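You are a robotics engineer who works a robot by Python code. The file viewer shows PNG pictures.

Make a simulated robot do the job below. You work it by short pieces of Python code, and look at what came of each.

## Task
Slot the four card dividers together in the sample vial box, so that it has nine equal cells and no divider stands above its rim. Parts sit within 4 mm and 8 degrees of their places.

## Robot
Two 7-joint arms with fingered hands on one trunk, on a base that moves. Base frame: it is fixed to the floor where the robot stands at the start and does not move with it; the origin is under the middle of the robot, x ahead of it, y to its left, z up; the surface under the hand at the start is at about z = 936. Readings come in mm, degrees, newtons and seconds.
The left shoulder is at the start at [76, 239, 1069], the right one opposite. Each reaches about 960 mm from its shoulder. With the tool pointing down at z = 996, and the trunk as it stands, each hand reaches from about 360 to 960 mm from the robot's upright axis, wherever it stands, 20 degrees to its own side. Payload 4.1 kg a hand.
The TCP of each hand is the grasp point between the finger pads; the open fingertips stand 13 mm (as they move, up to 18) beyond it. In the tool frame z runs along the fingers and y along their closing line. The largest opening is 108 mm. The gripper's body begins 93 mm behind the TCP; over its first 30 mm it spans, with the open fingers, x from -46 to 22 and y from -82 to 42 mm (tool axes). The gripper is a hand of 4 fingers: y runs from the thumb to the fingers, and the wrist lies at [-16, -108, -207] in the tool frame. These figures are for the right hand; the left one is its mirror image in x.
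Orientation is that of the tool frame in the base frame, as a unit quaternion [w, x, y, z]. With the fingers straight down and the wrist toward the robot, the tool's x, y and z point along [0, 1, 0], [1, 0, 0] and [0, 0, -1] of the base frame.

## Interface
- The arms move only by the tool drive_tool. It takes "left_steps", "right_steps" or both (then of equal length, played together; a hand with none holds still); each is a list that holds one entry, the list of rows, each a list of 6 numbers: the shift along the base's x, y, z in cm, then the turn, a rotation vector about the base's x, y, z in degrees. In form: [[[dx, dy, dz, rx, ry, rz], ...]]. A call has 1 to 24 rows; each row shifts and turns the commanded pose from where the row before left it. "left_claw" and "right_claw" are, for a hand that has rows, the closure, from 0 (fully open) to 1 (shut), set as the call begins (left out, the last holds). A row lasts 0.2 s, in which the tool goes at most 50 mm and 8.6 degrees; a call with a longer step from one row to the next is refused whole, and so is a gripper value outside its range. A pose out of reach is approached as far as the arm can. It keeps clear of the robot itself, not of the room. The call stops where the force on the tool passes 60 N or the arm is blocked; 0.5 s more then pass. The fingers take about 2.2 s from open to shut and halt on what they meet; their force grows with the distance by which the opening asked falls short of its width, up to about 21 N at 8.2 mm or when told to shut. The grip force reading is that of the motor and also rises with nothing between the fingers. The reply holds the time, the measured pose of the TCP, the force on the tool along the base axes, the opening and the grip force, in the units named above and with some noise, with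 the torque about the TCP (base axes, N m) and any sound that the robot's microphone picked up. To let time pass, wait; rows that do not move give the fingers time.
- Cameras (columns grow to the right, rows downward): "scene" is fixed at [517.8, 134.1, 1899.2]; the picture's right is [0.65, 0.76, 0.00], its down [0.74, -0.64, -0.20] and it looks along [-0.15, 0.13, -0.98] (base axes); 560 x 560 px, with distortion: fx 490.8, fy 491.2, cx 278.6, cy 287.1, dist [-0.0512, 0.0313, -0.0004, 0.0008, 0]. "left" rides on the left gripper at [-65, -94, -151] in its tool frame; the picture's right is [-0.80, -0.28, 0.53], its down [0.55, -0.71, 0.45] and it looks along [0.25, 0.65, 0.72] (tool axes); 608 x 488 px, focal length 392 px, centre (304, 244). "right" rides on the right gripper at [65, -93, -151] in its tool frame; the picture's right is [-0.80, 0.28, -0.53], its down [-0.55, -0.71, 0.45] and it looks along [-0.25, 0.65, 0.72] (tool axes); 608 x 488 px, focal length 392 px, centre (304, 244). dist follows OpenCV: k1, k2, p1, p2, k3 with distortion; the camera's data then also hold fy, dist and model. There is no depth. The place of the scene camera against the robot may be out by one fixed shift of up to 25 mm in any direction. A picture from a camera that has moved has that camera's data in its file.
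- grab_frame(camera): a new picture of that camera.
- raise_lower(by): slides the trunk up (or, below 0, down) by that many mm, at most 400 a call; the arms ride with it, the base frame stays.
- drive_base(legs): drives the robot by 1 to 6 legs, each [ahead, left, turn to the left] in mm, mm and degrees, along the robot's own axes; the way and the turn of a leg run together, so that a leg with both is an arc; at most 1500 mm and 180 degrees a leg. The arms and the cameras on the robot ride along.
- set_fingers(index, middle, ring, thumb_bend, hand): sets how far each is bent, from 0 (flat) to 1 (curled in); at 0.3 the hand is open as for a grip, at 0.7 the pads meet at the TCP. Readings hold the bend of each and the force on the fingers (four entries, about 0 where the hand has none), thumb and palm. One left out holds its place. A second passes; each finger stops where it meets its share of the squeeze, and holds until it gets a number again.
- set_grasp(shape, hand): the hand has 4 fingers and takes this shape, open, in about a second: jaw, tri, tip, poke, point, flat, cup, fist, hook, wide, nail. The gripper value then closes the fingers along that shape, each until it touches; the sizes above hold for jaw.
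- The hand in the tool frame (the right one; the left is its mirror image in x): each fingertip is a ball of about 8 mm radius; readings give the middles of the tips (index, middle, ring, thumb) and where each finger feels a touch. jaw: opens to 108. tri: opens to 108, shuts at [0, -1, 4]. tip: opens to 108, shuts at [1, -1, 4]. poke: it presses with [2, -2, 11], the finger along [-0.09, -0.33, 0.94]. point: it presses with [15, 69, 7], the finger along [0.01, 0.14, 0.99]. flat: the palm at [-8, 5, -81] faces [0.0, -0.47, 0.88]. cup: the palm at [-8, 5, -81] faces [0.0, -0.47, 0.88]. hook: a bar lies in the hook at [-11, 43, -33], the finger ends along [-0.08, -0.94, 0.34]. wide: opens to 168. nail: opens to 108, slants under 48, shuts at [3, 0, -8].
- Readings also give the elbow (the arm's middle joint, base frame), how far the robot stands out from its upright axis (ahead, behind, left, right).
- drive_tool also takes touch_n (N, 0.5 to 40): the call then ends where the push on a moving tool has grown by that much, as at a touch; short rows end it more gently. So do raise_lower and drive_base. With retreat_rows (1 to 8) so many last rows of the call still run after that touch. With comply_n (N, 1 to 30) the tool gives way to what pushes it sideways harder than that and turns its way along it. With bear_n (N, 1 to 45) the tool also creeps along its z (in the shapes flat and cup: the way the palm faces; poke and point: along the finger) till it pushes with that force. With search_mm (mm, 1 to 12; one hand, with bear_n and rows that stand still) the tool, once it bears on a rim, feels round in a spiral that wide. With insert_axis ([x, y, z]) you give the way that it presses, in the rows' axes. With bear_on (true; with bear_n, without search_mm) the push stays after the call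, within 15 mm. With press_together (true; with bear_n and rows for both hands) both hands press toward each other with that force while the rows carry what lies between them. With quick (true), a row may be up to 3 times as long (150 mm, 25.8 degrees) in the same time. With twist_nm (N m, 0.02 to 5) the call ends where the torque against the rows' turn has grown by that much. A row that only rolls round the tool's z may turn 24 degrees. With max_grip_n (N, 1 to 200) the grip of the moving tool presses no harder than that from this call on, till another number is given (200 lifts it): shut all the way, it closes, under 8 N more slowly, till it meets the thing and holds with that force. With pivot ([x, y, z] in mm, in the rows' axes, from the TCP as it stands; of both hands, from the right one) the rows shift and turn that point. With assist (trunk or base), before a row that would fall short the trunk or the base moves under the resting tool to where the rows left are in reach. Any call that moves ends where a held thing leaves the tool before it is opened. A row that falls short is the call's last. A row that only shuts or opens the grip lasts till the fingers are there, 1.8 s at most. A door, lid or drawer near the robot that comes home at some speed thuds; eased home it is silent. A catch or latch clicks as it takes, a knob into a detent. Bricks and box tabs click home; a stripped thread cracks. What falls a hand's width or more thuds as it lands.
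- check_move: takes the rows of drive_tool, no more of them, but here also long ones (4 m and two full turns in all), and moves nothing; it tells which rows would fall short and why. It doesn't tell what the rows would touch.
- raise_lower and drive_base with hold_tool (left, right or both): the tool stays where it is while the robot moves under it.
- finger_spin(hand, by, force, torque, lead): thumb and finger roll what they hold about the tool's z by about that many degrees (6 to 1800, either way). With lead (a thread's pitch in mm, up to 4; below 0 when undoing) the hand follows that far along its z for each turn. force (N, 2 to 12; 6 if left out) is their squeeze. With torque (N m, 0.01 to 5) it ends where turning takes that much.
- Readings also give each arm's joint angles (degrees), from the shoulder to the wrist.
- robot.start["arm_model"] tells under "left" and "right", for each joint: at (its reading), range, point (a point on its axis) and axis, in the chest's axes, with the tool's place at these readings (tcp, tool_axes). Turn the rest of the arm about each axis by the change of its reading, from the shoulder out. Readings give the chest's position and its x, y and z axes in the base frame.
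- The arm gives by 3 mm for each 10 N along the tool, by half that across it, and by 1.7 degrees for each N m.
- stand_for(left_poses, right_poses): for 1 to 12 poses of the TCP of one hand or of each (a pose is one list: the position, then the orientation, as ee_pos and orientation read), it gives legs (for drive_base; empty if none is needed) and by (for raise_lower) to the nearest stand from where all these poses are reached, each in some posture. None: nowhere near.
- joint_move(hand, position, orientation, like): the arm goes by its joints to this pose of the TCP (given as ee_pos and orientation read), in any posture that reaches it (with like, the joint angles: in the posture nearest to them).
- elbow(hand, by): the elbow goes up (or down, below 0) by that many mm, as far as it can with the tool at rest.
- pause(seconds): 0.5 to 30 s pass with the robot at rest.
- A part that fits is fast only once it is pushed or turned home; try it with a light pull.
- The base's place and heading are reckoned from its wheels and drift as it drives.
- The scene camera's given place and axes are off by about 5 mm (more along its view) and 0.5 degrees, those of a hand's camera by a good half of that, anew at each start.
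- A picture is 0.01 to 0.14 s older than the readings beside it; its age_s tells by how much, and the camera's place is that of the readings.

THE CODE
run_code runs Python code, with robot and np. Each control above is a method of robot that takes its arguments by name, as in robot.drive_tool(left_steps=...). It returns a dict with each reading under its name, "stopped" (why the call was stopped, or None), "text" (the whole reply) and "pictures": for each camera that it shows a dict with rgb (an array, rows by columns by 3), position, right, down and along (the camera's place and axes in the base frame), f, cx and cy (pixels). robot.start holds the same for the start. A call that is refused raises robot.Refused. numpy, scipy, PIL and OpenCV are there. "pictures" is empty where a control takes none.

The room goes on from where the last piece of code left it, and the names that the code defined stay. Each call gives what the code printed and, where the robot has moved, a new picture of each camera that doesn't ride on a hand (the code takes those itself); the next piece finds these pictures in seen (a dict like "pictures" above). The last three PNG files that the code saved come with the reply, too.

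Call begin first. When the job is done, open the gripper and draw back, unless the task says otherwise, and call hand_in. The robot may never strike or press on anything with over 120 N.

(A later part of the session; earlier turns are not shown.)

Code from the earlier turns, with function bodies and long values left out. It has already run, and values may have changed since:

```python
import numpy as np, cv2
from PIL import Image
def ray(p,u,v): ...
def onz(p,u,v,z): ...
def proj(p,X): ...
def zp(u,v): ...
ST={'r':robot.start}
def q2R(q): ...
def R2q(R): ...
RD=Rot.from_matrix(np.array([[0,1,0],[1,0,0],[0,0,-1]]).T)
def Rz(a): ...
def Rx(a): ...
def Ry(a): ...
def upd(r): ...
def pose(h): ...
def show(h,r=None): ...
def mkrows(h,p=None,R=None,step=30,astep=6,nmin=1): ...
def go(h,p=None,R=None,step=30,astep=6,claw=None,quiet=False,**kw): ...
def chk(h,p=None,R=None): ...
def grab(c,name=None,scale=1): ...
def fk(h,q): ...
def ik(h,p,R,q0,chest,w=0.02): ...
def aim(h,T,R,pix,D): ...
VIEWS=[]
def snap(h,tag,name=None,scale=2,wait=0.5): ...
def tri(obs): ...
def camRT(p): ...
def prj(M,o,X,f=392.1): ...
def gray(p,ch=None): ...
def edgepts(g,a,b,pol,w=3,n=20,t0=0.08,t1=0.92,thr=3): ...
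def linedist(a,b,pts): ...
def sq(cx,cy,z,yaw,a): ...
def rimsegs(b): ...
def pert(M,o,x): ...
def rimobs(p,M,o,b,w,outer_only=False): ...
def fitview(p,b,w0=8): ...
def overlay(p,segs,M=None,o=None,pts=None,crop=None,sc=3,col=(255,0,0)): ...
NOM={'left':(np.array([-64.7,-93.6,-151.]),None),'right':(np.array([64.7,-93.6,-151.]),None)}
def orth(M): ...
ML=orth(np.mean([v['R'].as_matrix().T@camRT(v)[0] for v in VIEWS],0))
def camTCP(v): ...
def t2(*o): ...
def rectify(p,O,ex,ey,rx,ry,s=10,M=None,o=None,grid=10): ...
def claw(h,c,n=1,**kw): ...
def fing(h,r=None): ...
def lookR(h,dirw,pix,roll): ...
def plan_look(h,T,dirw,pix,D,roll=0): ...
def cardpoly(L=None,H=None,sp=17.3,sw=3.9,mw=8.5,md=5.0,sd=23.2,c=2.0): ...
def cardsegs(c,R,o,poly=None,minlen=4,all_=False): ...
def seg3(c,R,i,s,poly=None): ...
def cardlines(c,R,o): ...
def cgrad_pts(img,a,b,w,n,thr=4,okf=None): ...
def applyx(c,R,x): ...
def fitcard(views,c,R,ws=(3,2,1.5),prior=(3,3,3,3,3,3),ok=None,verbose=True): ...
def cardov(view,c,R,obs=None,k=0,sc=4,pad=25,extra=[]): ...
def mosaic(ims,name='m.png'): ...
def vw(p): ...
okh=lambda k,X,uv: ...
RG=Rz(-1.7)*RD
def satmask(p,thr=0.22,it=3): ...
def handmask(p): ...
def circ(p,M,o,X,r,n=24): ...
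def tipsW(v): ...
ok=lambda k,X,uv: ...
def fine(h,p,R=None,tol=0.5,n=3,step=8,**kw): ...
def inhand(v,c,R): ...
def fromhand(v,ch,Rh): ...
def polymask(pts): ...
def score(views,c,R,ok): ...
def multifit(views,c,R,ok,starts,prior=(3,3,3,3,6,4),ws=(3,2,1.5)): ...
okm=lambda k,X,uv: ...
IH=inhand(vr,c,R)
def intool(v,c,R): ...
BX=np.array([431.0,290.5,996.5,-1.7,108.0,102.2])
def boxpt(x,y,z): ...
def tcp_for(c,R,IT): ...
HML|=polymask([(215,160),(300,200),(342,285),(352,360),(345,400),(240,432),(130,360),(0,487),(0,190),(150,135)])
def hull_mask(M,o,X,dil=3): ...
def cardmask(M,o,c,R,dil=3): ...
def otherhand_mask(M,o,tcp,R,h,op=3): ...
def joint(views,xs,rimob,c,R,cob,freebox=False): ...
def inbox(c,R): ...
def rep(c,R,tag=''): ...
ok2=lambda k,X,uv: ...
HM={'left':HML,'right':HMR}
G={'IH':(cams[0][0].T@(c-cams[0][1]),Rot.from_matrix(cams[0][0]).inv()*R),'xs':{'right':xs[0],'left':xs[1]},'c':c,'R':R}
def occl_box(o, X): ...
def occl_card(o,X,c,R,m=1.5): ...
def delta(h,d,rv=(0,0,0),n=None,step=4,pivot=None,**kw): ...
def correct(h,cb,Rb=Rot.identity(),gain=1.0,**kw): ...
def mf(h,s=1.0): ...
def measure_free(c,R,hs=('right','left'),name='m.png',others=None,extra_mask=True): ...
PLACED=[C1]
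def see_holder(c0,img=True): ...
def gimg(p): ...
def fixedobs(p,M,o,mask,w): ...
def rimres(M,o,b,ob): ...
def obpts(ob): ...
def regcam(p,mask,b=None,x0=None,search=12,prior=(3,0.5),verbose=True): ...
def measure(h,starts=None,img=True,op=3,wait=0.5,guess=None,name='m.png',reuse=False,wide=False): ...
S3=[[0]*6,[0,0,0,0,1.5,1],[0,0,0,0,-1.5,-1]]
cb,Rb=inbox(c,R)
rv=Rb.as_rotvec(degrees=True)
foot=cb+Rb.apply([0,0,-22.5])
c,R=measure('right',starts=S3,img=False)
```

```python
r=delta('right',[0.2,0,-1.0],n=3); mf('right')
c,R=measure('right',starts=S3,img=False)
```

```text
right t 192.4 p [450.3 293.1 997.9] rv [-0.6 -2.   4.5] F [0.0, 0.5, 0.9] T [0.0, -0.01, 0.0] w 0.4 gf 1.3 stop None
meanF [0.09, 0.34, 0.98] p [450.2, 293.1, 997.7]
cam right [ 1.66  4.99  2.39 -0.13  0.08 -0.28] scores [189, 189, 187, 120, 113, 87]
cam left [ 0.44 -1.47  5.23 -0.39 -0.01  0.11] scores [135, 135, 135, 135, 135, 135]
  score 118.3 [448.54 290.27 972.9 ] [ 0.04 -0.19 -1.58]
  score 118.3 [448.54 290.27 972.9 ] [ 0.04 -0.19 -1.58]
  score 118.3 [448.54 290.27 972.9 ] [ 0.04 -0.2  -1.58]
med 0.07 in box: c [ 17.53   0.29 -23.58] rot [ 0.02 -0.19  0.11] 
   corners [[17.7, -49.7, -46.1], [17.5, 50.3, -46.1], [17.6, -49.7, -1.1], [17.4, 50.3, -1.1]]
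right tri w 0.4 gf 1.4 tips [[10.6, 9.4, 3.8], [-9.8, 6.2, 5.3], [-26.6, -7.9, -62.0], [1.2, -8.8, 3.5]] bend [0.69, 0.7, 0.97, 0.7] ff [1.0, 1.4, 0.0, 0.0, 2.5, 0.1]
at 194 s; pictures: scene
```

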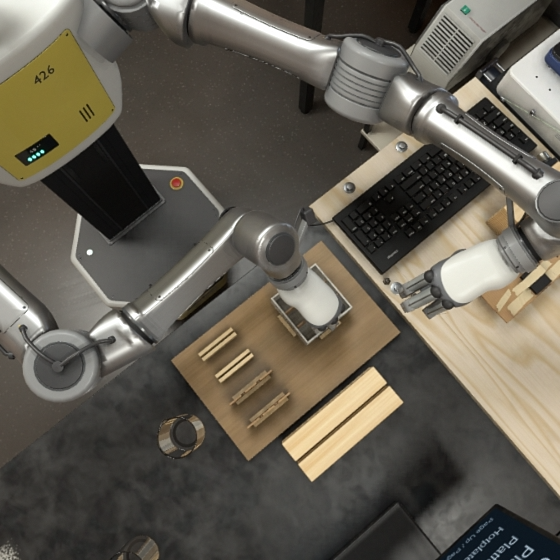

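```python
r=claw('right',0.915,3); fing('right'); print(r.get('right_touch')); mf('right')
c,R=measure('right',op=9,starts=S3)
```

```text
right tri w 6.9 gf 0.1 tips [[9.5, 12.9, 5.6], [-9.6, 12.6, 4.4], [-28.0, -8.5, -60.4], [0.2, -12.5, 3.4]] bend [0.66, 0.67, 0.95, 0.68] ff [0.1, 0.4, 0.0, 0.0, 0.0, 0.1]
[None, [-9.8, 32.6, 0.0], None, None]
meanF [-0.16, 0.07, -0.06] p [450.2, 293.0, 997.5]
cam right [-0.32  6.45  1.13 -0.    0.5  -0.04] scores [175, 175, 175, 93, 81, 73]
cam left [ 1.32 -2.2   5.15 -0.21  0.13  0.48] scores [123, 123, 123, 123, 123, 123]
  score 79.4 [449.18 290.16 970.07] [-0.5  -2.82 -1.72]
  score 77.8 [447.23 291.13 973.09] [-0.03 -3.71 -1.54]
  score 77.8 [447.23 291.13 973.09] [-0.02 -3.71 -1.54]
med 0.10 in box: c [ 18.18   0.2  -26.44] rot [-0.47 -2.84 -0.03] 
   corners [[19.3, -50.0, -48.5], [19.3, 50.0, -49.3], [17.0, -49.6, -3.6], [17.1, 50.4, -4.4]]
right tri w 7.4 gf 0.1 tips [[9.5, 12.9, 5.6], [-10.1, 12.7, 4.9], [-28.0, -8.5, -60.4], [0.2, -12.5, 3.4]] bend [0.66, 0.66, 0.95, 0.68] ff [0.1, 0.9, 0.0, 0.1, 0.0, 0.0]
at 197 s; pictures: scene, m.png
```

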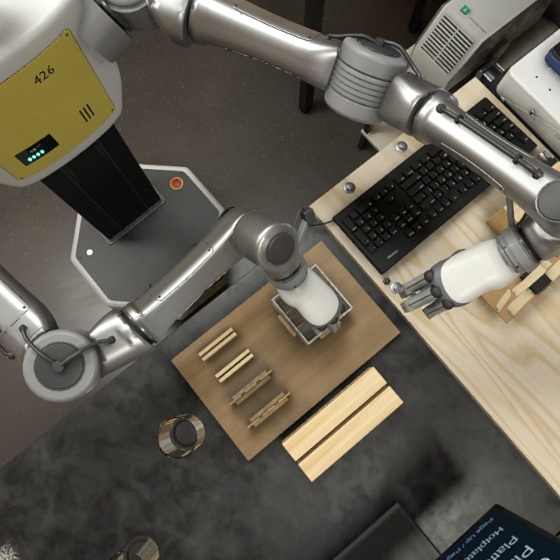

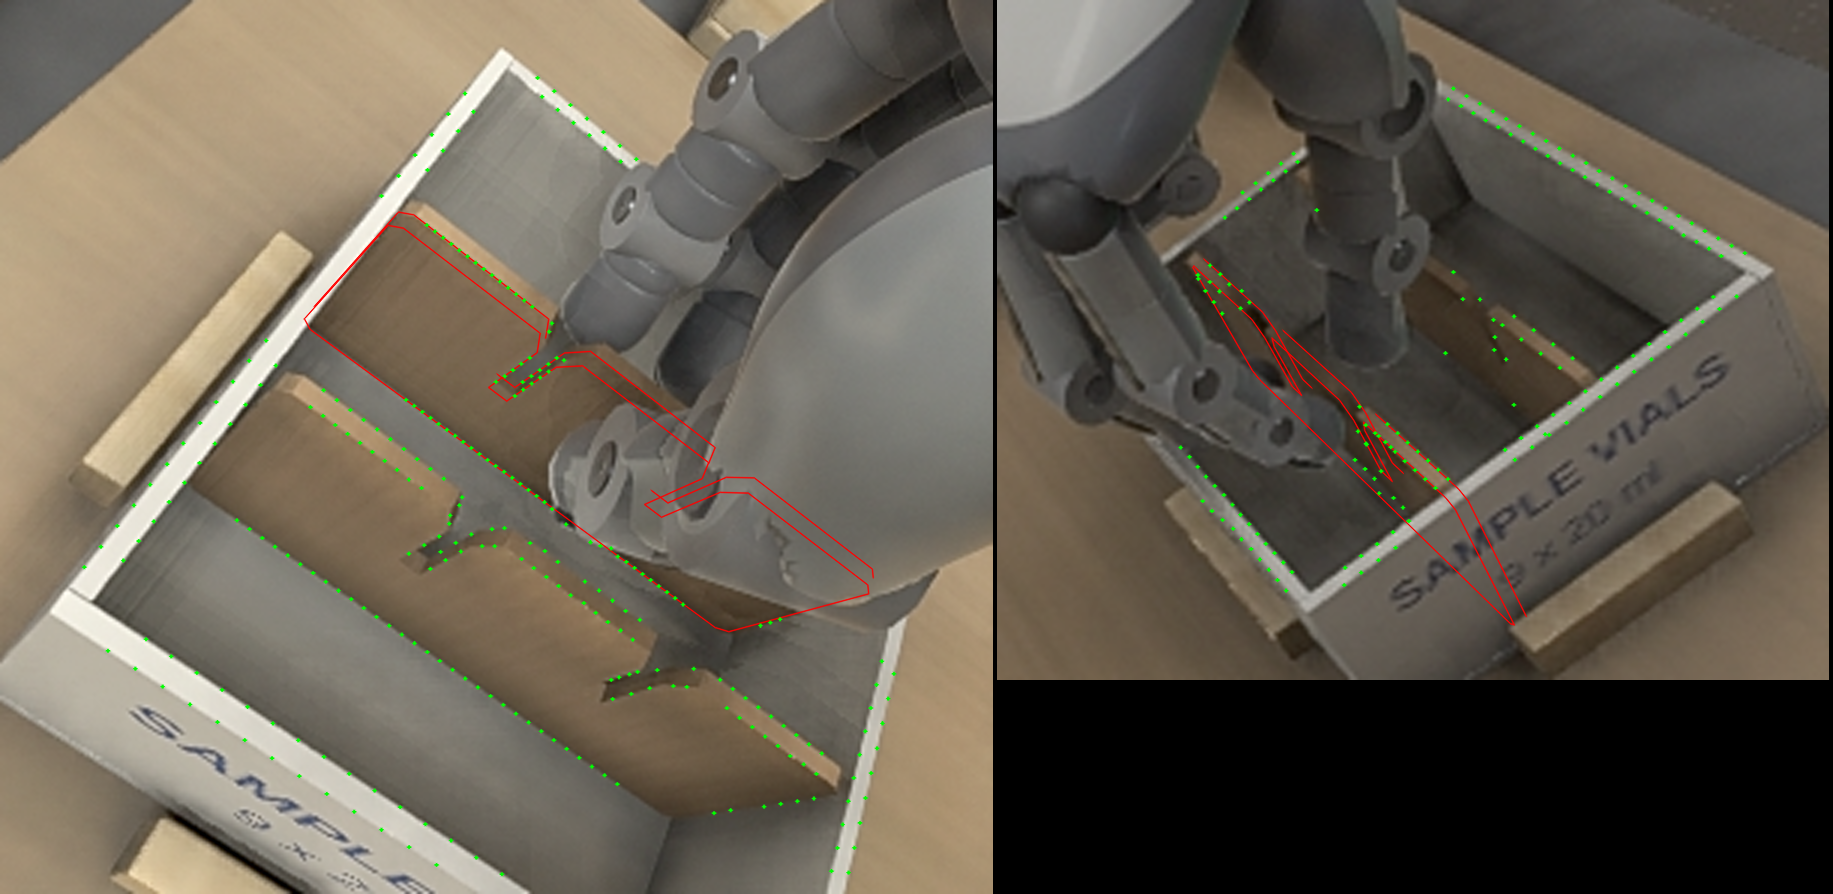

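```python
c,R=measure('right',op=9,starts=S3,reuse=True,guess=(boxpt(17.5,0.3,-23.6),Rz(-1.7)))
M,o=G['cams'][0]; v=G['v']
# fingertips in the box frame, through the camera
IHc=camRT(v); 
MR=orth(np.mean([q['R'].as_matrix().T@camRT(q)[0] for q in VIEWS if q['h']=='right'],0))
oR=np.mean([q['R'].inv().apply(q['position']-q['tcp']) for q in VIEWS if q['h']=='right'],0); print(oR)
def tips_box(h='right'):
    M,o=G['cams'][0]; Mt,ot=(MR,oR) if h=='right' else (ML,NOM['left'][0])
    Rt=M@Mt.T; T=o+(np.array(ST['r'][h+'_fingertips'])-ot)@Rt.T
    return Rz(BX[3]).inv().apply(T-BX[:3])
print(tips_box().round(1))
```

```text
cam right [-0.32  6.45  1.13 -0.    0.51 -0.04] scores [177, 177, 177, 177, 84, 53]
cam left [ 1.28 -2.34  5.18 -0.23  0.14  0.49] scores [125, 125, 125, 125, 125, 125]
  score 106.7 [448.68 290.31 973.12] [-0.04  0.14 -1.6 ]
  score 106.7 [448.68 290.31 973.12] [-0.04  0.14 -1.6 ]
  score 106.6 [448.68 290.31 973.12] [-0.04  0.14 -1.6 ]
med 0.09 in box: c [ 17.69   0.33 -23.41] rot [-0.02  0.13  0.12] 
   corners [[17.7, -49.7, -45.9], [17.5, 50.3, -45.9], [17.8, -49.7, -0.9], [17.6, 50.3, -0.9]]
right tri w 7.4 gf 0.1 tips [[9.5, 12.9, 5.6], [-10.1, 12.7, 4.9], [-28.0, -8.5, -60.4], [0.2, -12.5, 3.4]] bend [0.66, 0.66, 0.95, 0.68] ff [0.1, 0.9, 0.0, 0.1, 0.0, 0.0]
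[  66.30243656  -93.59124672 -151.58315218]
[[ 29.5  10.3  -7.4]
 [ 31.3  -9.2  -6.3]
 [  9.4 -28.5  58.3]
 [  5.1  -1.7  -6.1]]
at 197 s; pictures: m.png
```

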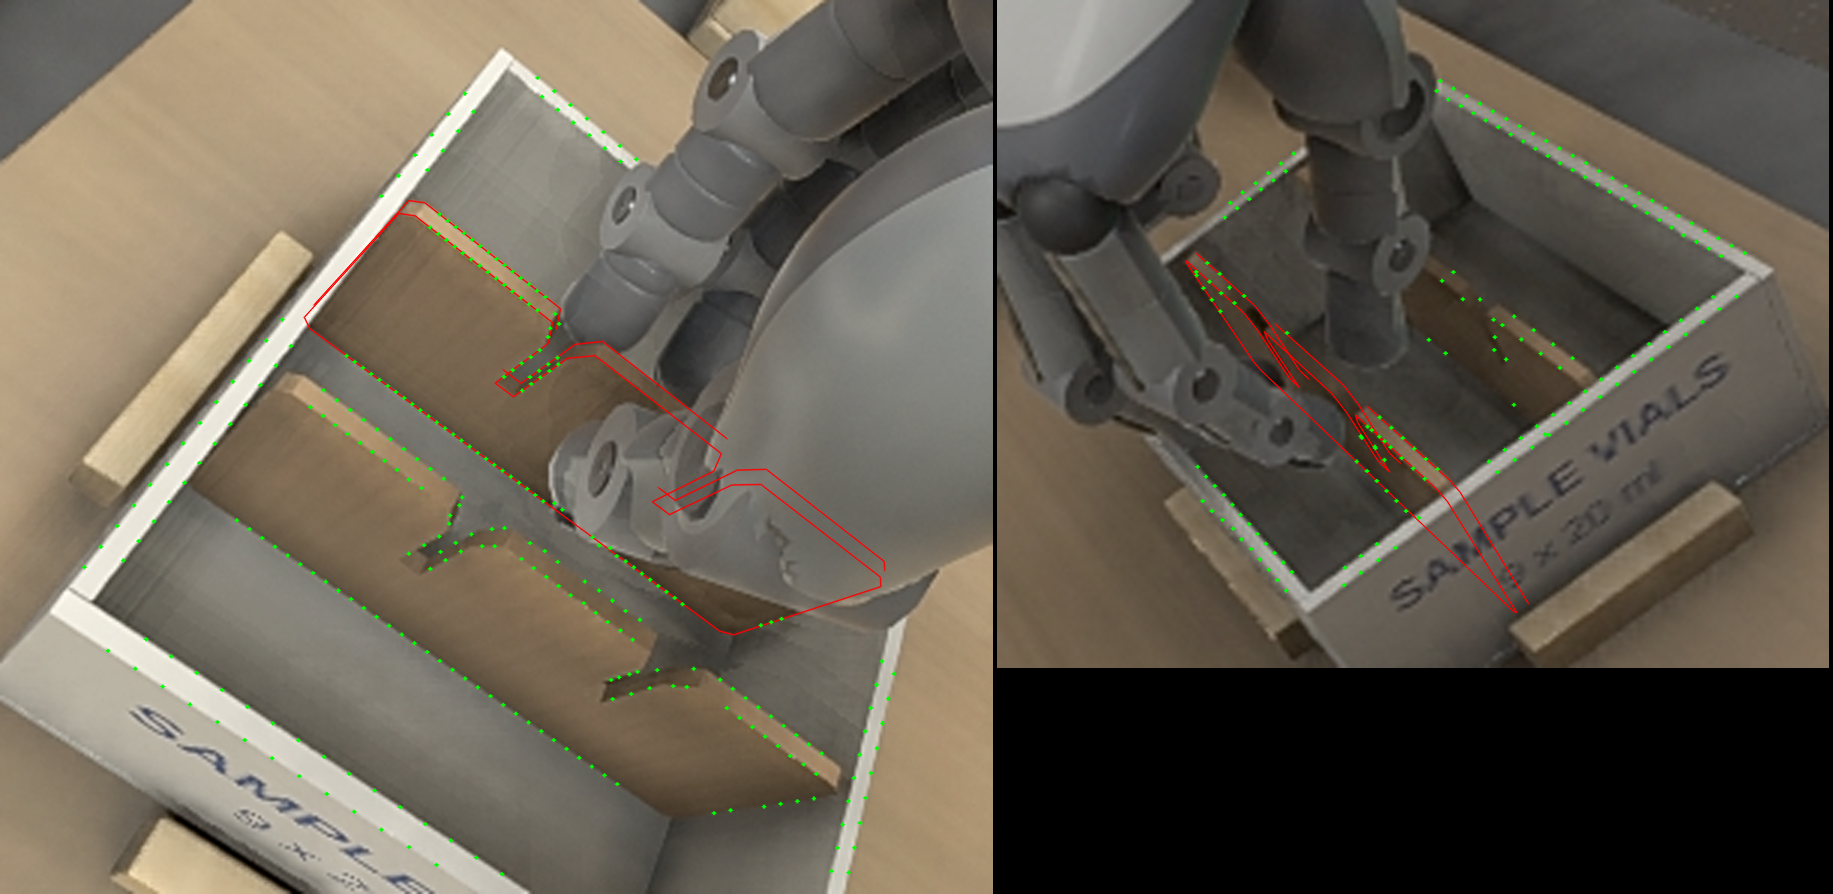

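```python
rows=[[0.03,0,0.2,0,0,0]]*5+[[0.0,0,0.3,0,0,0]]*4+[[0,0,0.8,0,0,0]]*5
r=upd(robot.drive_tool(right_steps=[rows])); show('right'); fing('right')
C2=measure_free(boxpt(17.7,0.3,-23.5),Rz(-1.7))
```

```text
right t 200.1 p [ 451.8  293.7 1059.3] rv [-0.5 -1.9  4.6] F [0.4, 0.9, 0.3] T [-0.01, 0.01, 0.02] w 7.1 gf 0.0 stop None
right tri w 7.1 gf 0.0 tips [[9.5, 12.9, 5.6], [-10.8, 11.5, 4.5], [-28.0, -8.5, -60.4], [0.2, -12.5, 3.4]] bend [0.66, 0.66, 0.95, 0.68] ff [0.1, 0.0, 0.1, 0.0, 0.0, 0.0]
  score 166.0 [448.71 290.09 973.04] [-0.05  0.18 -1.62]
free in box: c [ 17.72   0.12 -23.46] rot [-0.05  0.18  0.08] 
   corners [[17.7, -49.9, -45.9], [17.6, 50.1, -46.0], [17.9, -49.9, -0.9], [17.7, 50.1, -1.0]]
Traceback (most recent call last):
  File "code61", line 4, in <module>
    C2=measure_free(boxpt(17.7,0.3,-23.5),Rz(-1.7))
  File "code48", line 17, in measure_free
    ims.append(overlay(p,cardlines(c,R,o),M,o,pts=np.vstack([q[3] for q in ob if q[0]==k]+obs[k]),crop=(x0,y0,x1_,y1),sc=max(2,int(900/max(x1_-x0,y1-y0)))))
                                                  ~~~~~~~~~^^^^^^^^^^^^^^^^^^^^^^^^^^^^^^^^^^^^^^
ValueError: setting an array element with a sequence. The requested array has an inhomogeneous shape after 1 dimensions. The detected shape was (3,) + inhomogeneous part.
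at 201 s; pictures: scene
```

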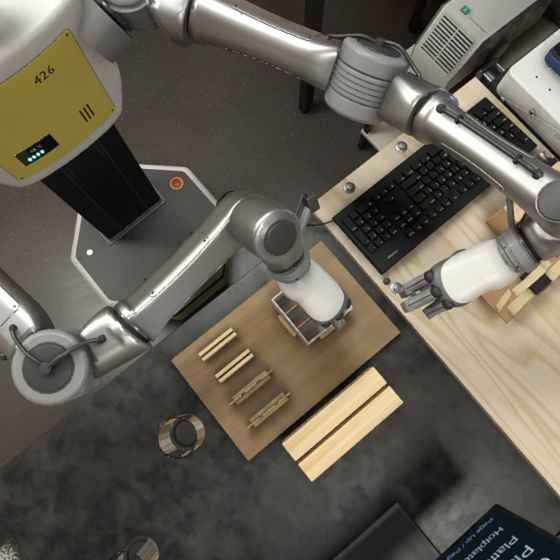

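```python
def measure_free(c,R,hs=('right','left'),name='m.png',others=None,starts=None):
    vs=[]; xs=[]; obs=[]; mk=[]; others=PLACED if others is None else others
    upd(robot.pause(seconds=0.5))
    for h in hs:
        oh='left' if h=='right' else 'right'
        v=dict(grab(h)); v['h']=h; M,o=pert(*camRT(v),G['xs'][h]); m=HM[h]|otherhand_mask(M,o,*pose(oh),oh,15)
        x,ob=regcam(v,m,x0=G['xs'][h],search=8,verbose=False); vs.append(v); xs.append(x); obs.append(ob); mk.append(m)
    views=[(v,*pert(*camRT(v),x)) for v,x in zip(vs,xs)]
    ok=lambda k,X,uv: not mk[k][int(uv[1]),int(uv[0])] and not occl_box(views[k][2],X) and not any(occl_card(views[k][2],X,*P) for P in others)
    c,R,ob=multifit(views,c,R,ok,starts or [[0]*6]); rep(c,R,'free')
    ims=[]
    for k,(p,M,o) in enumerate(views):
        uv=prj(M,o,np.vstack(rimsegs(BX))); x0,y0=np.maximum(uv.min(0)-15,0).astype(int); x1_,y1=np.minimum(uv.max(0)+15,[608,488]).astype(int)
        ims.append(overlay(p,cardlines(c,R,o),M,o,pts=np.vstack([q[3] for q in ob if q[0]==k]+obpts(obs[k])),crop=(x0,y0,x1_,y1),sc=max(3,int(900/max(x1_-x0,y1-y0)))))
    mosaic(ims,name); return c,R
C2=measure_free(boxpt(17.7,0.3,-23.5),Rz(-1.7)); PLACED.append(C2)
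r=claw('right',0.8)
r=go('right',[477,108,1065],RG,step=20); r=go('right',[477,108,1015],RG,step=12)
c,R,d=see_holder([476,108.5,973],False)
```

```text
score 163.7 [448.71 290.1  973.07] [-0.06  0.17 -1.62]
free in box: c [ 17.71   0.13 -23.43] rot [-0.07  0.17  0.08] 
   corners [[17.7, -49.9, -45.9], [17.6, 50.1, -46.0], [17.8, -49.8, -0.9], [17.7, 50.2, -1.0]]
right t 204.6 p [ 477.5  106.9 1063.9] rv [ 0.3  0.  -1.9] F [0.1, 0.0, 0.0] T [0.04, 0.01, -0.02] w 17.8 gf 0.1 stop None
right t 206.0 p [ 477.9  107.3 1015.7] rv [-0.3 -0.2 -1.6] F [-0.2, 0.2, 0.8] T [-0.03, 0.0, 0.03] w 17.8 gf 0.1 stop None
  score 53.7 [475.17 109.31 973.12] [ 0.01  0.   -1.84]
  score 30.7 [471.05 110.12 975.31] [ 0.02 -0.01 -1.83]
  score 28.8 [478.26 109.03 972.99] [ 0.01 -0.01 -1.81]
needed move [ -1.77   0.86 -23.96] [ 0.37 -0.37 -0.33]
at 206 s; pictures: scene, m.png
```

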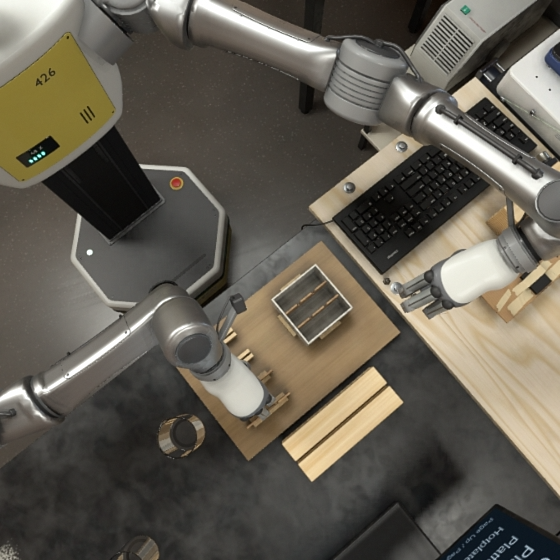

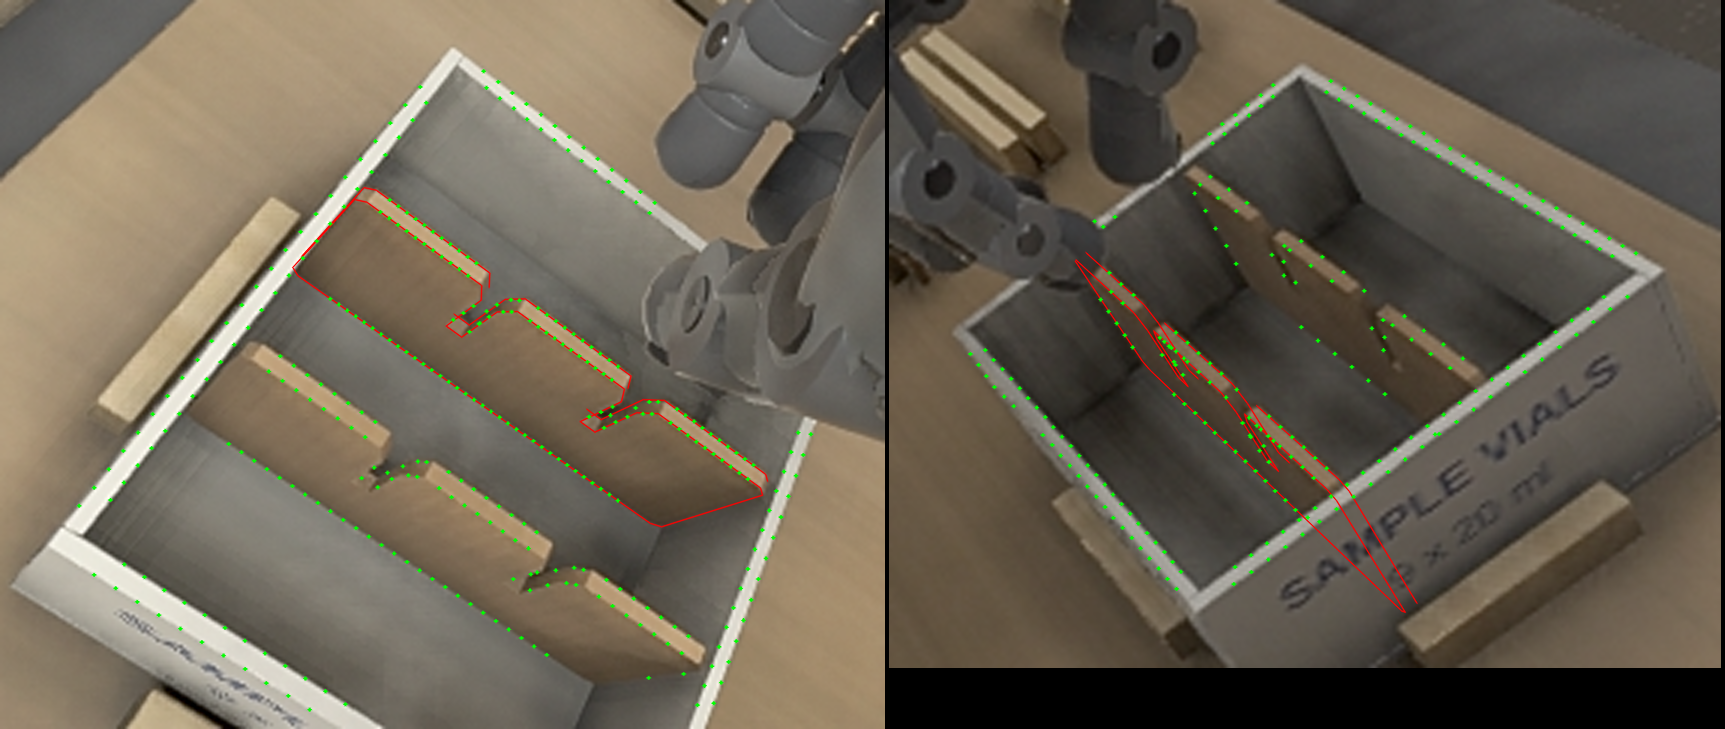

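```python
r=delta('right',d+[0,0,0],step=4)
c,R,d=see_holder([475.5,109,973],False)
if np.abs(d).max()>1.3:
    r=delta('right',d*0.8,n=2); c,R,d=see_holder([475.5,109,973],False)
r=claw('right',1.0,1,max_grip_n=8); r=upd(robot.pause(seconds=1.0)); fing('right'); print(r.get('right_touch'),r['right_mean force'])
r=delta('right',[0,0,24],step=4); r=delta('right',[0,0,60],step=10); fing('right')
vr=snap('right','g')
c,R=fromhand(vr,*IH)
c,R,ob=multifit([vw(vr)],c,R,okm,[[dx,0,0,0,ty,yz] for dx in(-2,0,2) for ty in(-3,0,3) for yz in (-2,1)])
mosaic([cardov(vw(vr),c,R,ob,pad=40)])
IT=intool(vr,c,R); print(IT[0].round(2)); IHR=inhand(vr,c,R)
RHR=Rx(90)*RD; RHL=Rx(-90)*RD
chk('left',[440,400,1230],Rz(-30)*RD)
```

```text
right t 208.1 p [475.1 108.5 991.9] rv [-0.3 -0.2 -1.5] F [-0.5, -0.7, 0.2] T [-0.01, 0.01, 0.01] w 17.8 gf 0.1 stop None
  score 47.0 [475.24 108.48 972.87] [-0.03  0.02 -1.84]
  score 33.2 [475.46 108.38 967.8 ] [ 0.   -0.01 -1.79]
  score 29.2 [478.39 108.21 972.78] [-0.02 -0.   -1.7 ]
needed move [ 0.7  -0.97  0.25] [ 0.47 -0.5  -0.34]
right tri w 0.2 gf 8.9 tips [[9.0, 8.3, 3.6], [-10.1, 8.0, 4.3], [-26.5, -5.1, -70.8], [1.0, -7.5, 2.7]] bend [0.7, 0.7, 1.0, 0.7] ff [3.6, 3.6, 0.0, 0.0, 7.1, 0.0]
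[[8.8, 2.7, 4.4], [-8.2, 2.5, 4.2], None, [0.9, -1.3, 3.0]] [0.47, 0.23, -0.03]
right t 212.8 p [ 474.5  108.5 1017.9] rv [-0.2 -0.2 -1.5] F [0.1, 0.1, -0.3] T [0.01, 0.03, 0.0] w 0.2 gf 7.8 stop None
right t 214.5 p [ 474.1  106.2 1076.9] rv [-0.2 -0.2 -1.6] F [0.3, -0.6, -0.1] T [-0.01, -0.02, 0.02] w 0.2 gf 7.8 stop None
right tri w 0.2 gf 7.8 tips [[9.0, 8.3, 3.6], [-8.9, 7.9, 3.8], [-26.5, -5.1, -70.8], [1.0, -7.5, 2.7]] bend [0.69, 0.7, 1.0, 0.7] ff [4.1, 3.6, 0.0, 0.0, 7.6, 0.0]
  score 71.5 [ 472.63  105.93 1059.73] [ 0.48  2.88 -2.75]
  score 71.5 [ 472.64  105.93 1059.71] [ 0.47  2.88 -2.75]
  score 71.4 [ 472.67  105.91 1059.65] [ 0.47  2.89 -2.76]
[-0.22 -1.51 16.77]
every row is in reach
left fingertips at the last pose, as now bent (base frame): [[450.0, 383.0, 1227.0], [460.0, 399.0, 1227.0], [445.0, 427.0, 1291.0], [423.0, 410.0, 1228.0]]
at 215 s; pictures: scene, m.png
```

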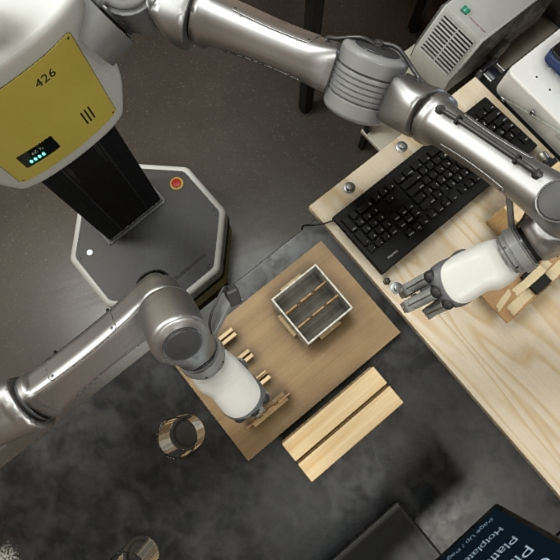

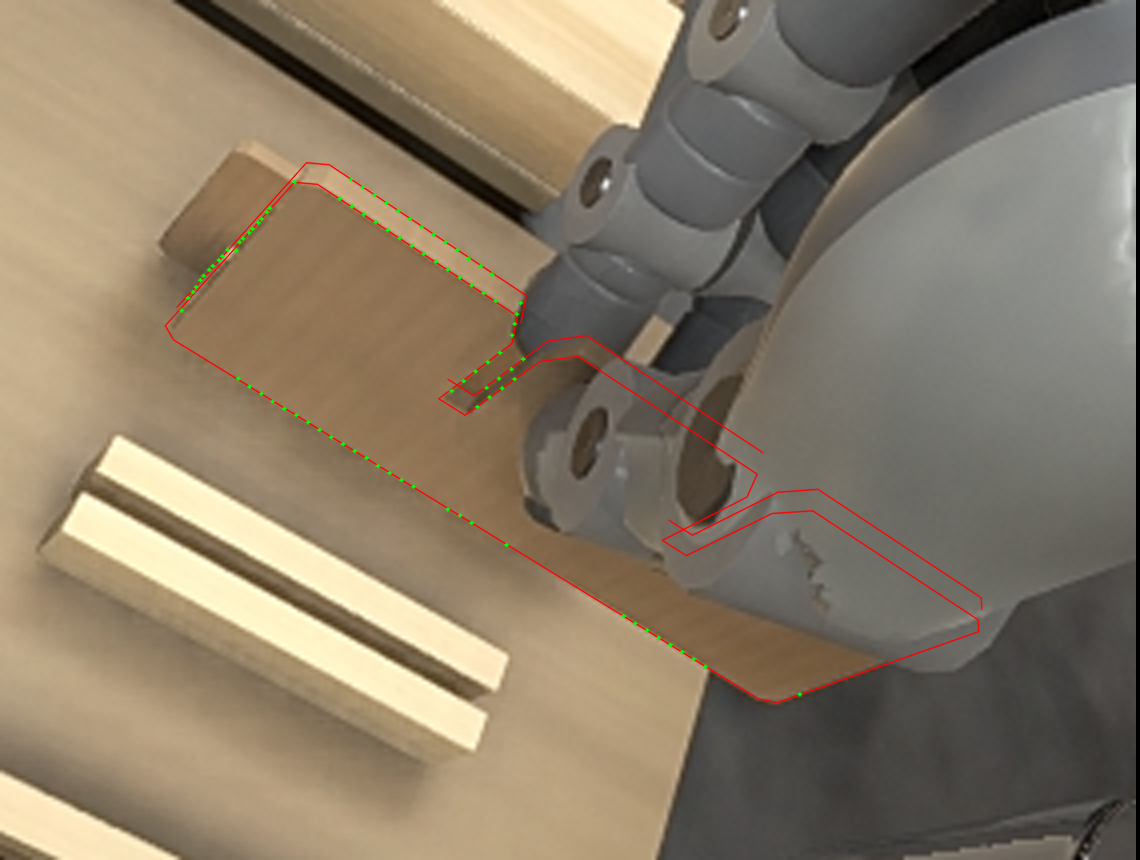

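```python
def gj(h,p,R,**kw):
    r=go(h,p,R,**kw); print('   ',r[h+'_joint angles'],'elbow',r[h+'_elbow'],'chest z',r['chest position'][2]); return r
r=gj('left',[440,380,1230],Rz(-30)*RD)
chk('left',[410,320,1230],Rx(-45)*RD)
r=gj('left',[410,320,1230],Rx(-45)*RD)
chk('left',[400,270,1230],RHL)
r=gj('left',[400,270,1230],RHL)
r=gj('right',[440,100,1200],RD,step=20)
chk('right',[400,110,1230],RHR)
```

```text
left t 218.1 p [ 438.   380.1 1230.4] rv [  0.    0.2 -30. ] F [0.0, -0.1, -0.1] T [-0.03, -0.02, -0.01] w 22.0 gf 0.0 stop None
    [69.8, 71.8, -38.4, 117.4, 85.0, -79.6, 31.9] elbow [131.5, 669.9, 1296.7] chest z 1246.3
every row is in reach
left fingertips at the last pose, as now bent (base frame): [[428.0, 311.0, 1233.0], [429.0, 324.0, 1220.0], [402.0, 381.0, 1253.0], [391.0, 318.0, 1227.0]]
left t 220.3 p [ 410.8  321.7 1231.1] rv [-45.    0.2   0.2] F [-1.1, -0.4, -0.2] T [0.0, -0.01, 0.0] w 22.0 gf 0.0 stop None
    [51.2, 75.6, -26.5, 128.5, 80.7, -57.0, 82.5] elbow [81.6, 708.1, 1230.8] chest z 1236.6
every row is in reach
left fingertips at the last pose, as now bent (base frame): [[418.0, 264.0, 1238.0], [419.0, 264.0, 1219.0], [392.0, 328.0, 1202.0], [381.0, 265.0, 1228.0]]
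left t 222.4 p [ 397.7  268.  1229.5] rv [-90.    0.    0.2] F [0.4, -0.9, 0.0] T [0.01, 0.01, 0.05] w 22.0 gf 0.1 stop None
    [25.8, 55.3, -16.0, 132.2, 63.5, -28.4, 99.2] elbow [51.9, 668.0, 1055.3] chest z 1236.6
right t 224.3 p [ 441.8  101.2 1201. ] rv [-0.2 -0.2  0. ] F [0.1, 0.6, 0.0] T [0.02, 0.05, 0.03] w 0.2 gf 8.4 stop None
    [87.8, 42.9, -58.5, 116.2, 63.7, -100.6, 85.4] elbow [259.4, -234.4, 1304.1] chest z 1236.5
every row is in reach
right fingertips at the last pose, as now bent (base frame): [[407.0, 115.0, 1238.0], [407.0, 115.0, 1220.0], [394.0, 40.0, 1202.0], [392.0, 115.0, 1230.0]]
at 224 s; pictures: scene
```

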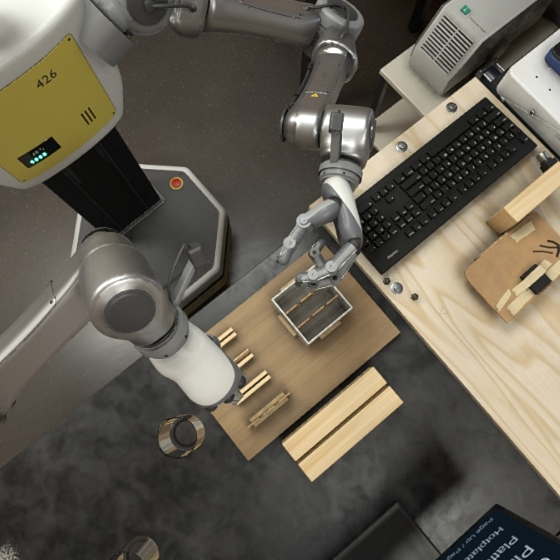

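```python
r=gj('right',[415,85,1225],Rx(45)*RD,astep=4)
r=gj('right',[400,85,1230],RHR,astep=4)
r=claw('left',0.72)
r=gj('left',[400,175,1230],RHL,step=15)
vl=snap('left','ho','left'); vr=snap('right','ho','right'); fing('right'); fing('left')
```

```text
right t 227.8 p [ 415.1   86.  1224.6] rv [45.  -0.1  0.1] F [0.4, 0.2, 0.6] T [-0.03, -0.01, 0.01] w 0.2 gf 7.8 stop None
    [60.6, 54.0, -35.9, 130.2, 60.1, -70.4, 98.5] elbow [190.1, -348.5, 1189.3] chest z 1242.0
right t 230.7 p [ 397.6   83.5 1230.1] rv [90.   0.   0.4] F [0.0, -0.3, 0.8] T [-0.01, -0.01, 0.02] w 0.2 gf 8.5 stop None
    [31.2, 39.8, -21.8, 132.7, 45.6, -39.5, 106.6] elbow [104.1, -319.5, 1000.5] chest z 1237.0
left t 234.2 p [ 400.   174.  1230.4] rv [-90.    0.    0.2] F [0.5, -0.2, 0.4] T [-0.01, 0.01, 0.0] w 30.2 gf 0.2 stop None
    [32.1, 38.5, -22.8, 132.3, 43.6, -40.3, 107.6] elbow [108.4, 580.0, 1001.7] chest z 1237.0
right tri w 1.4 gf 8.4 tips [[9.5, 6.7, 3.7], [-9.5, 7.6, 3.4], [-26.5, -5.1, -70.8], [0.7, -6.5, 2.8]] bend [0.7, 0.7, 1.0, 0.7] ff [3.6, 2.5, 0.0, 0.0, 6.3, 0.0]
left tri w 30.2 gf 0.2 tips [[-8.8, 22.9, 3.3], [10.2, 22.8, 4.4], [27.4, -8.7, -59.7], [1.4, -23.4, 2.5]] bend [0.59, 0.59, 0.95, 0.59] ff [0.1, 0.0, 0.0, 0.0, 0.1, 0.1]
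at 235 s; pictures: scene, left.png, right.png
```

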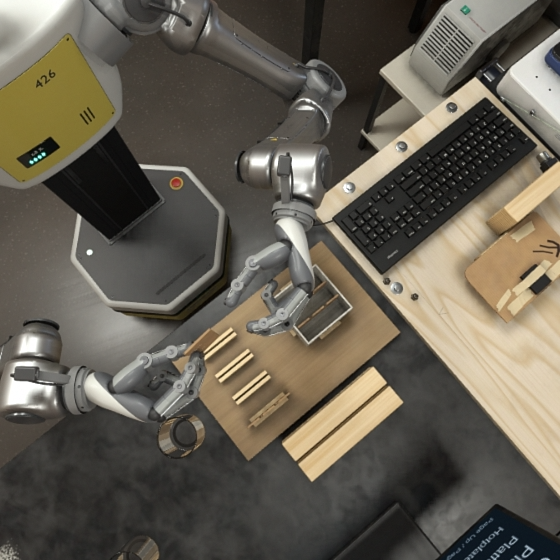

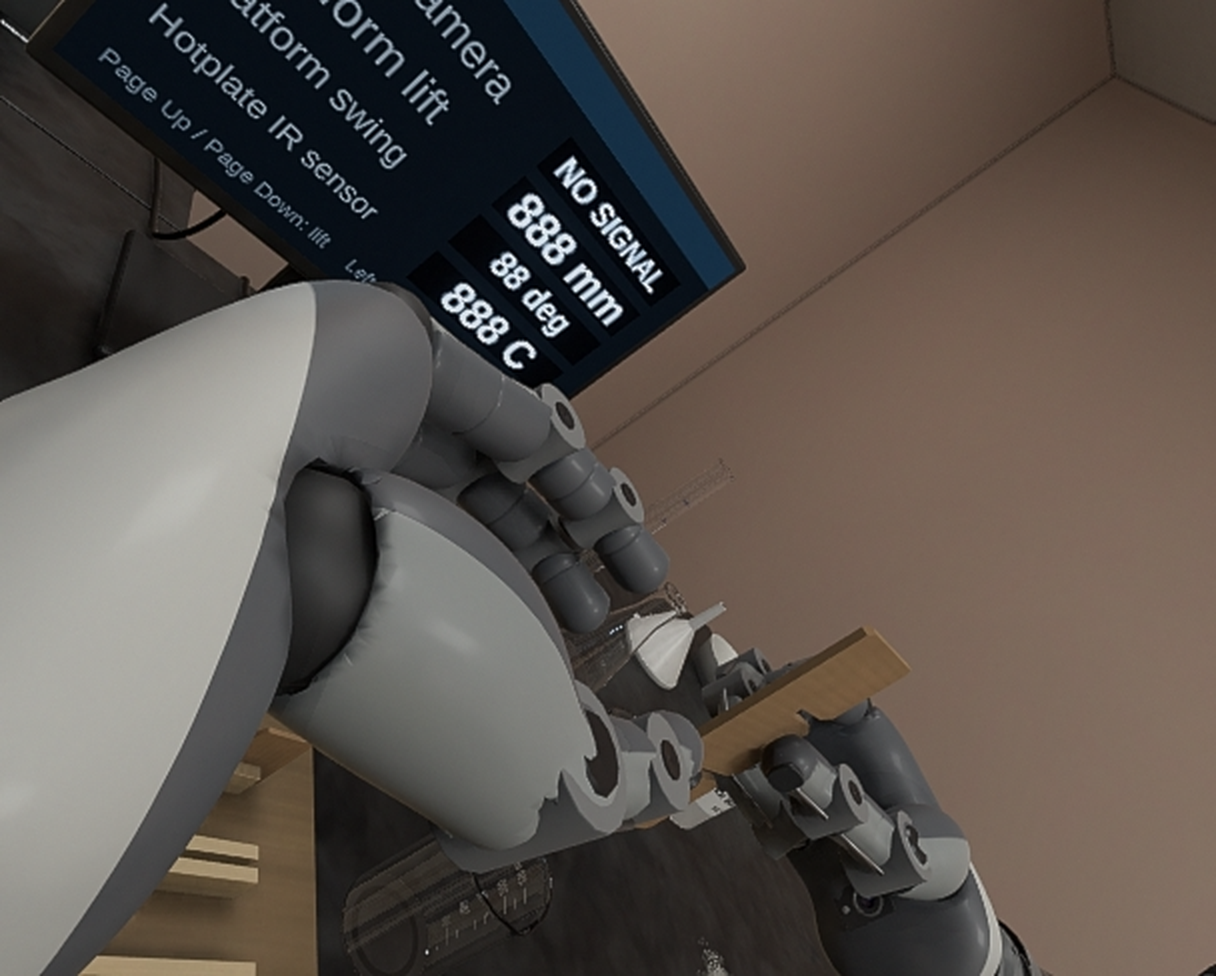

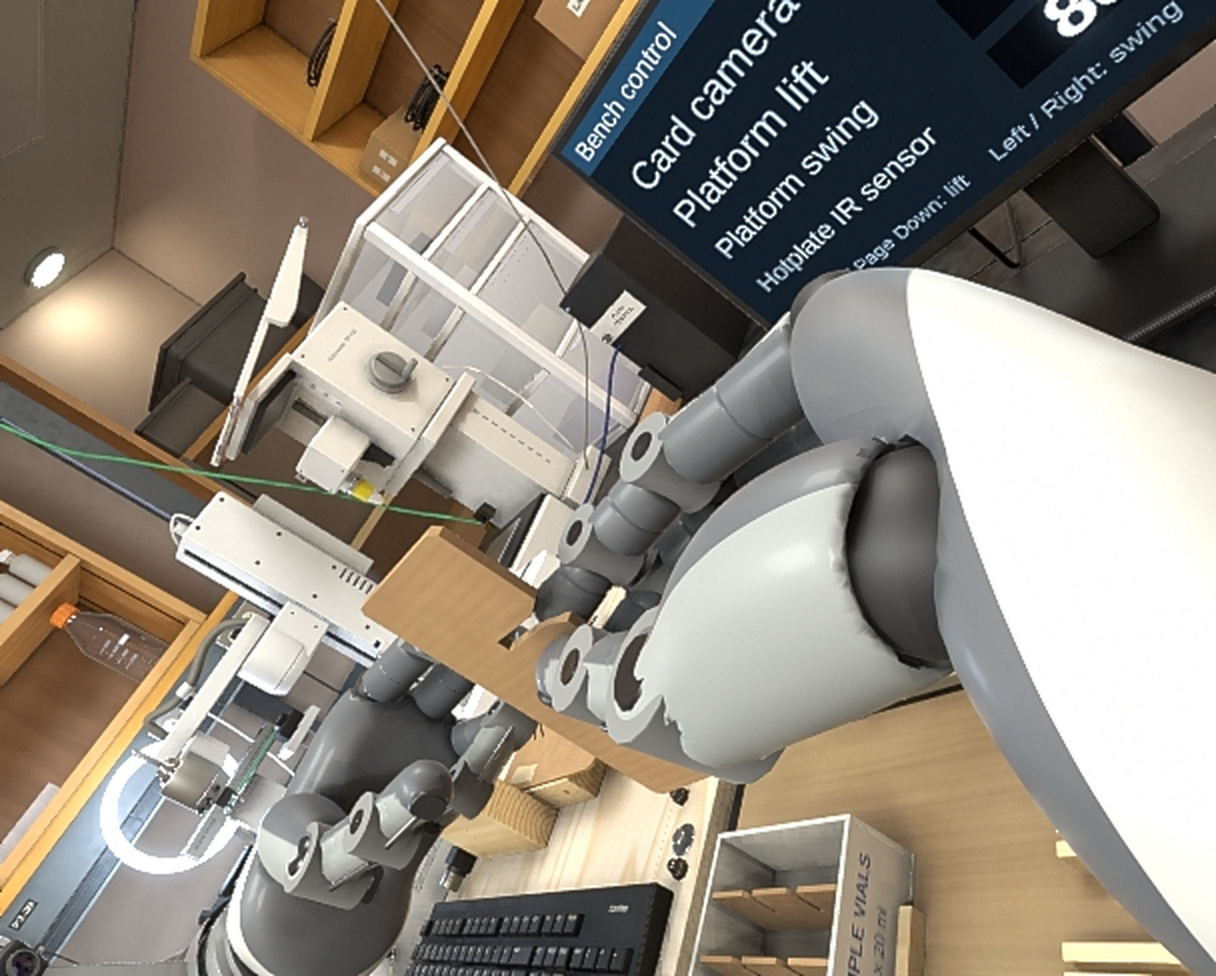

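```python
c,R=fromhand(vr,*IHR); Rt=vr['R']
def locstarts(R,dxs=(0,),tilts=(0,),yaws=(0,)):
    return [np.r_[R.apply([dx,0,0]),R.apply([0,ty,yz])] for dx in dxs for ty in tilts for yz in yaws]
c,R,ob=multifit([vw(vr)],c,R,okm,locstarts(R,(-2,0,2),(-4,0,4,8),(-2,2)),prior=(3,3,3,4,4,6))
a=cardov(vw(vr),c,R,ob,pad=30); print('right tool', intool(vr,c,R)[0].round(2),(intool(vr,c,R)[1]*IT[1].inv()).as_rotvec(degrees=True).round(1)); print((R*Rx(90).inv()).as_rotvec(degrees=True).round(1))
HMLO=HML|polymask([(300,340),(352,350),(356,400),(310,425),(220,440)])
ohm=otherhand_mask(*camRT(vl),vr['tcp'],vr['R'],'right')&False
okl=lambda k,X,uv: not HMLO[int(uv[1]),int(uv[0])]
c2,R2,ob2=multifit([vw(vl)],c,R,okl,[[dx,0,dz,0,0,0] for dx in(-6,-3,0,3) for dz in(-4,0,4)],prior=(3,3,3,1,1,1))
ex=sum([circ(vl,*camRT(vl),t,8) for t in tipsW(vl)[[0,1,3]]],[])
b=overlay(vl,cardlines(c2,R2,vl['position'])+ex,crop=(250,240,480,440),sc=4,pts=np.vstack([q[3] for q in ob2]))
mosaic([a,b])
```

```text
score 77.2 [ 395.6   101.74 1230.29] [89.72  4.37  2.4 ]
  score 77.1 [ 395.62  101.82 1230.29] [89.75  4.39  2.38]
  score 77.1 [ 395.57  101.74 1230.29] [89.69  4.4   2.32]
right tool [ 0.5  -2.02 18.65] [ 1.  -1.   0.3]
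[-0.2  1.3  4.3]
  score 54.4 [ 395.92  102.38 1227.98] [90.79  4.19  0.68]
  score 54.3 [ 396.    102.17 1227.94] [90.79  4.21  0.65]
  score 51.4 [ 396.42  101.82 1231.73] [89.76  3.83  1.34]
at 235 s; pictures: m.png
```

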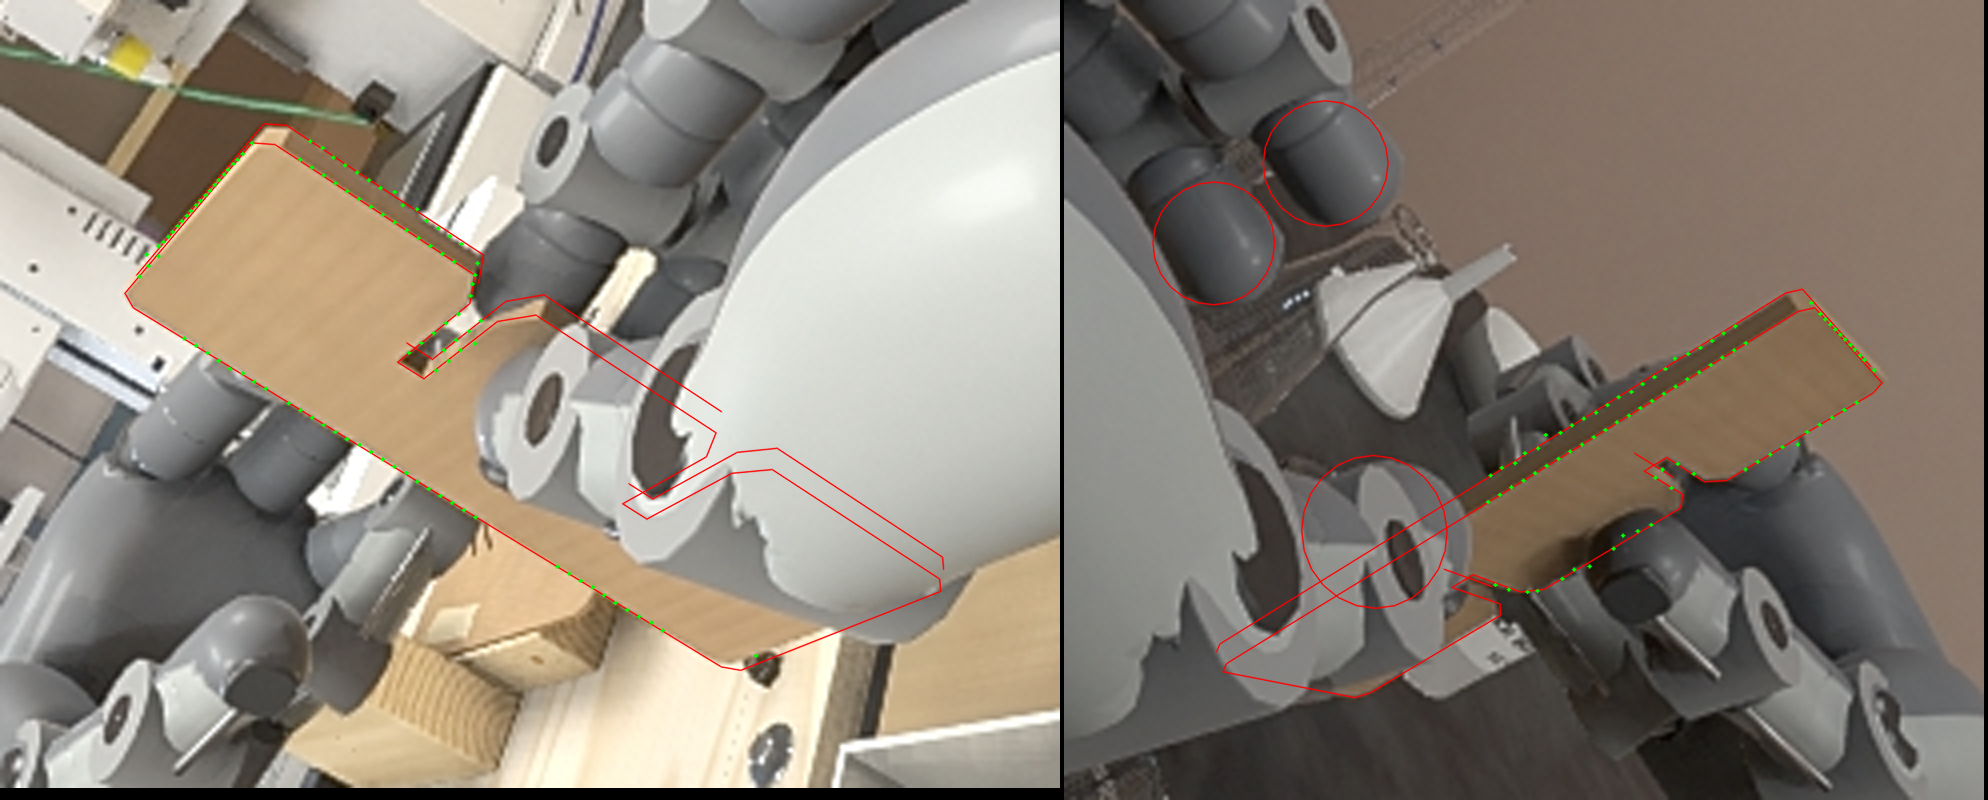

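```python
RL=Rz(5)*Ry(1.3)*RHL
r=gj('left',[393,150,1229],RL,step=8)
r=gj('left',[395,122.5,1229],RL,step=3,touch_n=3)
def see_ho(guessR=None,img=True):
    vl=snap('left','ho'); vr=snap('right','ho')
    c,R=fromhand(vr,*IHR)
    c,R,ob=multifit([vw(vr)],c,R,okm,locstarts(R,(-1,1),(0,3),(0,)),prior=(3,3,3,4,4,6))
    c2,R2,ob2=multifit([vw(vl)],c,R,okl,[[dx,0,dz,0,0,0] for dx in(-3,0,3) for dz in(-4,0,4)],prior=(3,3,3,1,1,1))
    ct,Rt=intool(vl,c2,R2); print('card in left tool',ct.round(2),'axes',Rt.as_matrix().round(3).T.tolist())
    print('  by right cam   ',intool(vl,c,R)[0].round(2))
    if img:
        a=overlay(vr,cardlines(c,R,vr['position']),crop=(150,240,400,460),sc=4)
        ex=sum([circ(vl,*camRT(vl),t,8) for t in tipsW(vl)[[0,1,3]]],[])
        b=overlay(vl,cardlines(c2,R2,vl['position'])+ex,crop=(220,230,460,430),sc=4,pts=np.vstack([q[3] for q in ob2]))
        mosaic([a,b])
    return vl,vr,c2,R2
vl,vr,c2,R2=see_ho()
S=grab('scene'); Image.fromarray(S['rgb'][290:410,140:260]).resize((960,960),Image.BICUBIC).save('z.png')
```

```text
left t 236.5 p [ 391.9  149.7 1228.5] rv [-90.1  -2.8   4.7] F [0.0, 0.2, 0.0] T [-0.01, 0.01, -0.02] w 30.2 gf 0.1 stop None
    [31.5, 30.6, -24.5, 135.0, 30.8, -48.9, 113.2] elbow [113.9, 537.0, 974.1] chest z 1238.2
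left t 239.0 p [ 394.4  122.5 1233.5] rv [-90.4  -3.2   5. ] F [0.0, -0.7, 0.2] T [-0.01, 0.01, 0.01] w 30.2 gf 0.1 stop None
    [33.7, 26.2, -26.7, 133.4, 26.6, -51.5, 114.1] elbow [123.4, 504.7, 967.2] chest z 1238.2
  score 74.3 [ 395.39  101.15 1230.46] [89.72  3.89  3.  ]
  score 73.6 [ 395.38  101.13 1230.46] [89.72  3.88  2.99]
  score 71.8 [ 396.03  102.4  1230.29] [90.6   3.66  3.48]
  score 45.3 [ 395.88   99.83 1227.32] [90.64  2.4   2.01]
  score 43.5 [ 397.27   98.07 1228.5 ] [90.4   1.71  2.24]
  score 41.8 [ 401.38   91.73 1234.46] [89.8   0.28  1.75]
card in left tool [ 6.3  -0.41 22.48] axes [[-0.018, 0.999, 0.041], [-1.0, -0.019, 0.017], [0.018, -0.041, 0.999]]
  by right cam    [ 3.17 -0.84 21.14]
at 240 s; pictures: scene, m.png, z.png
```

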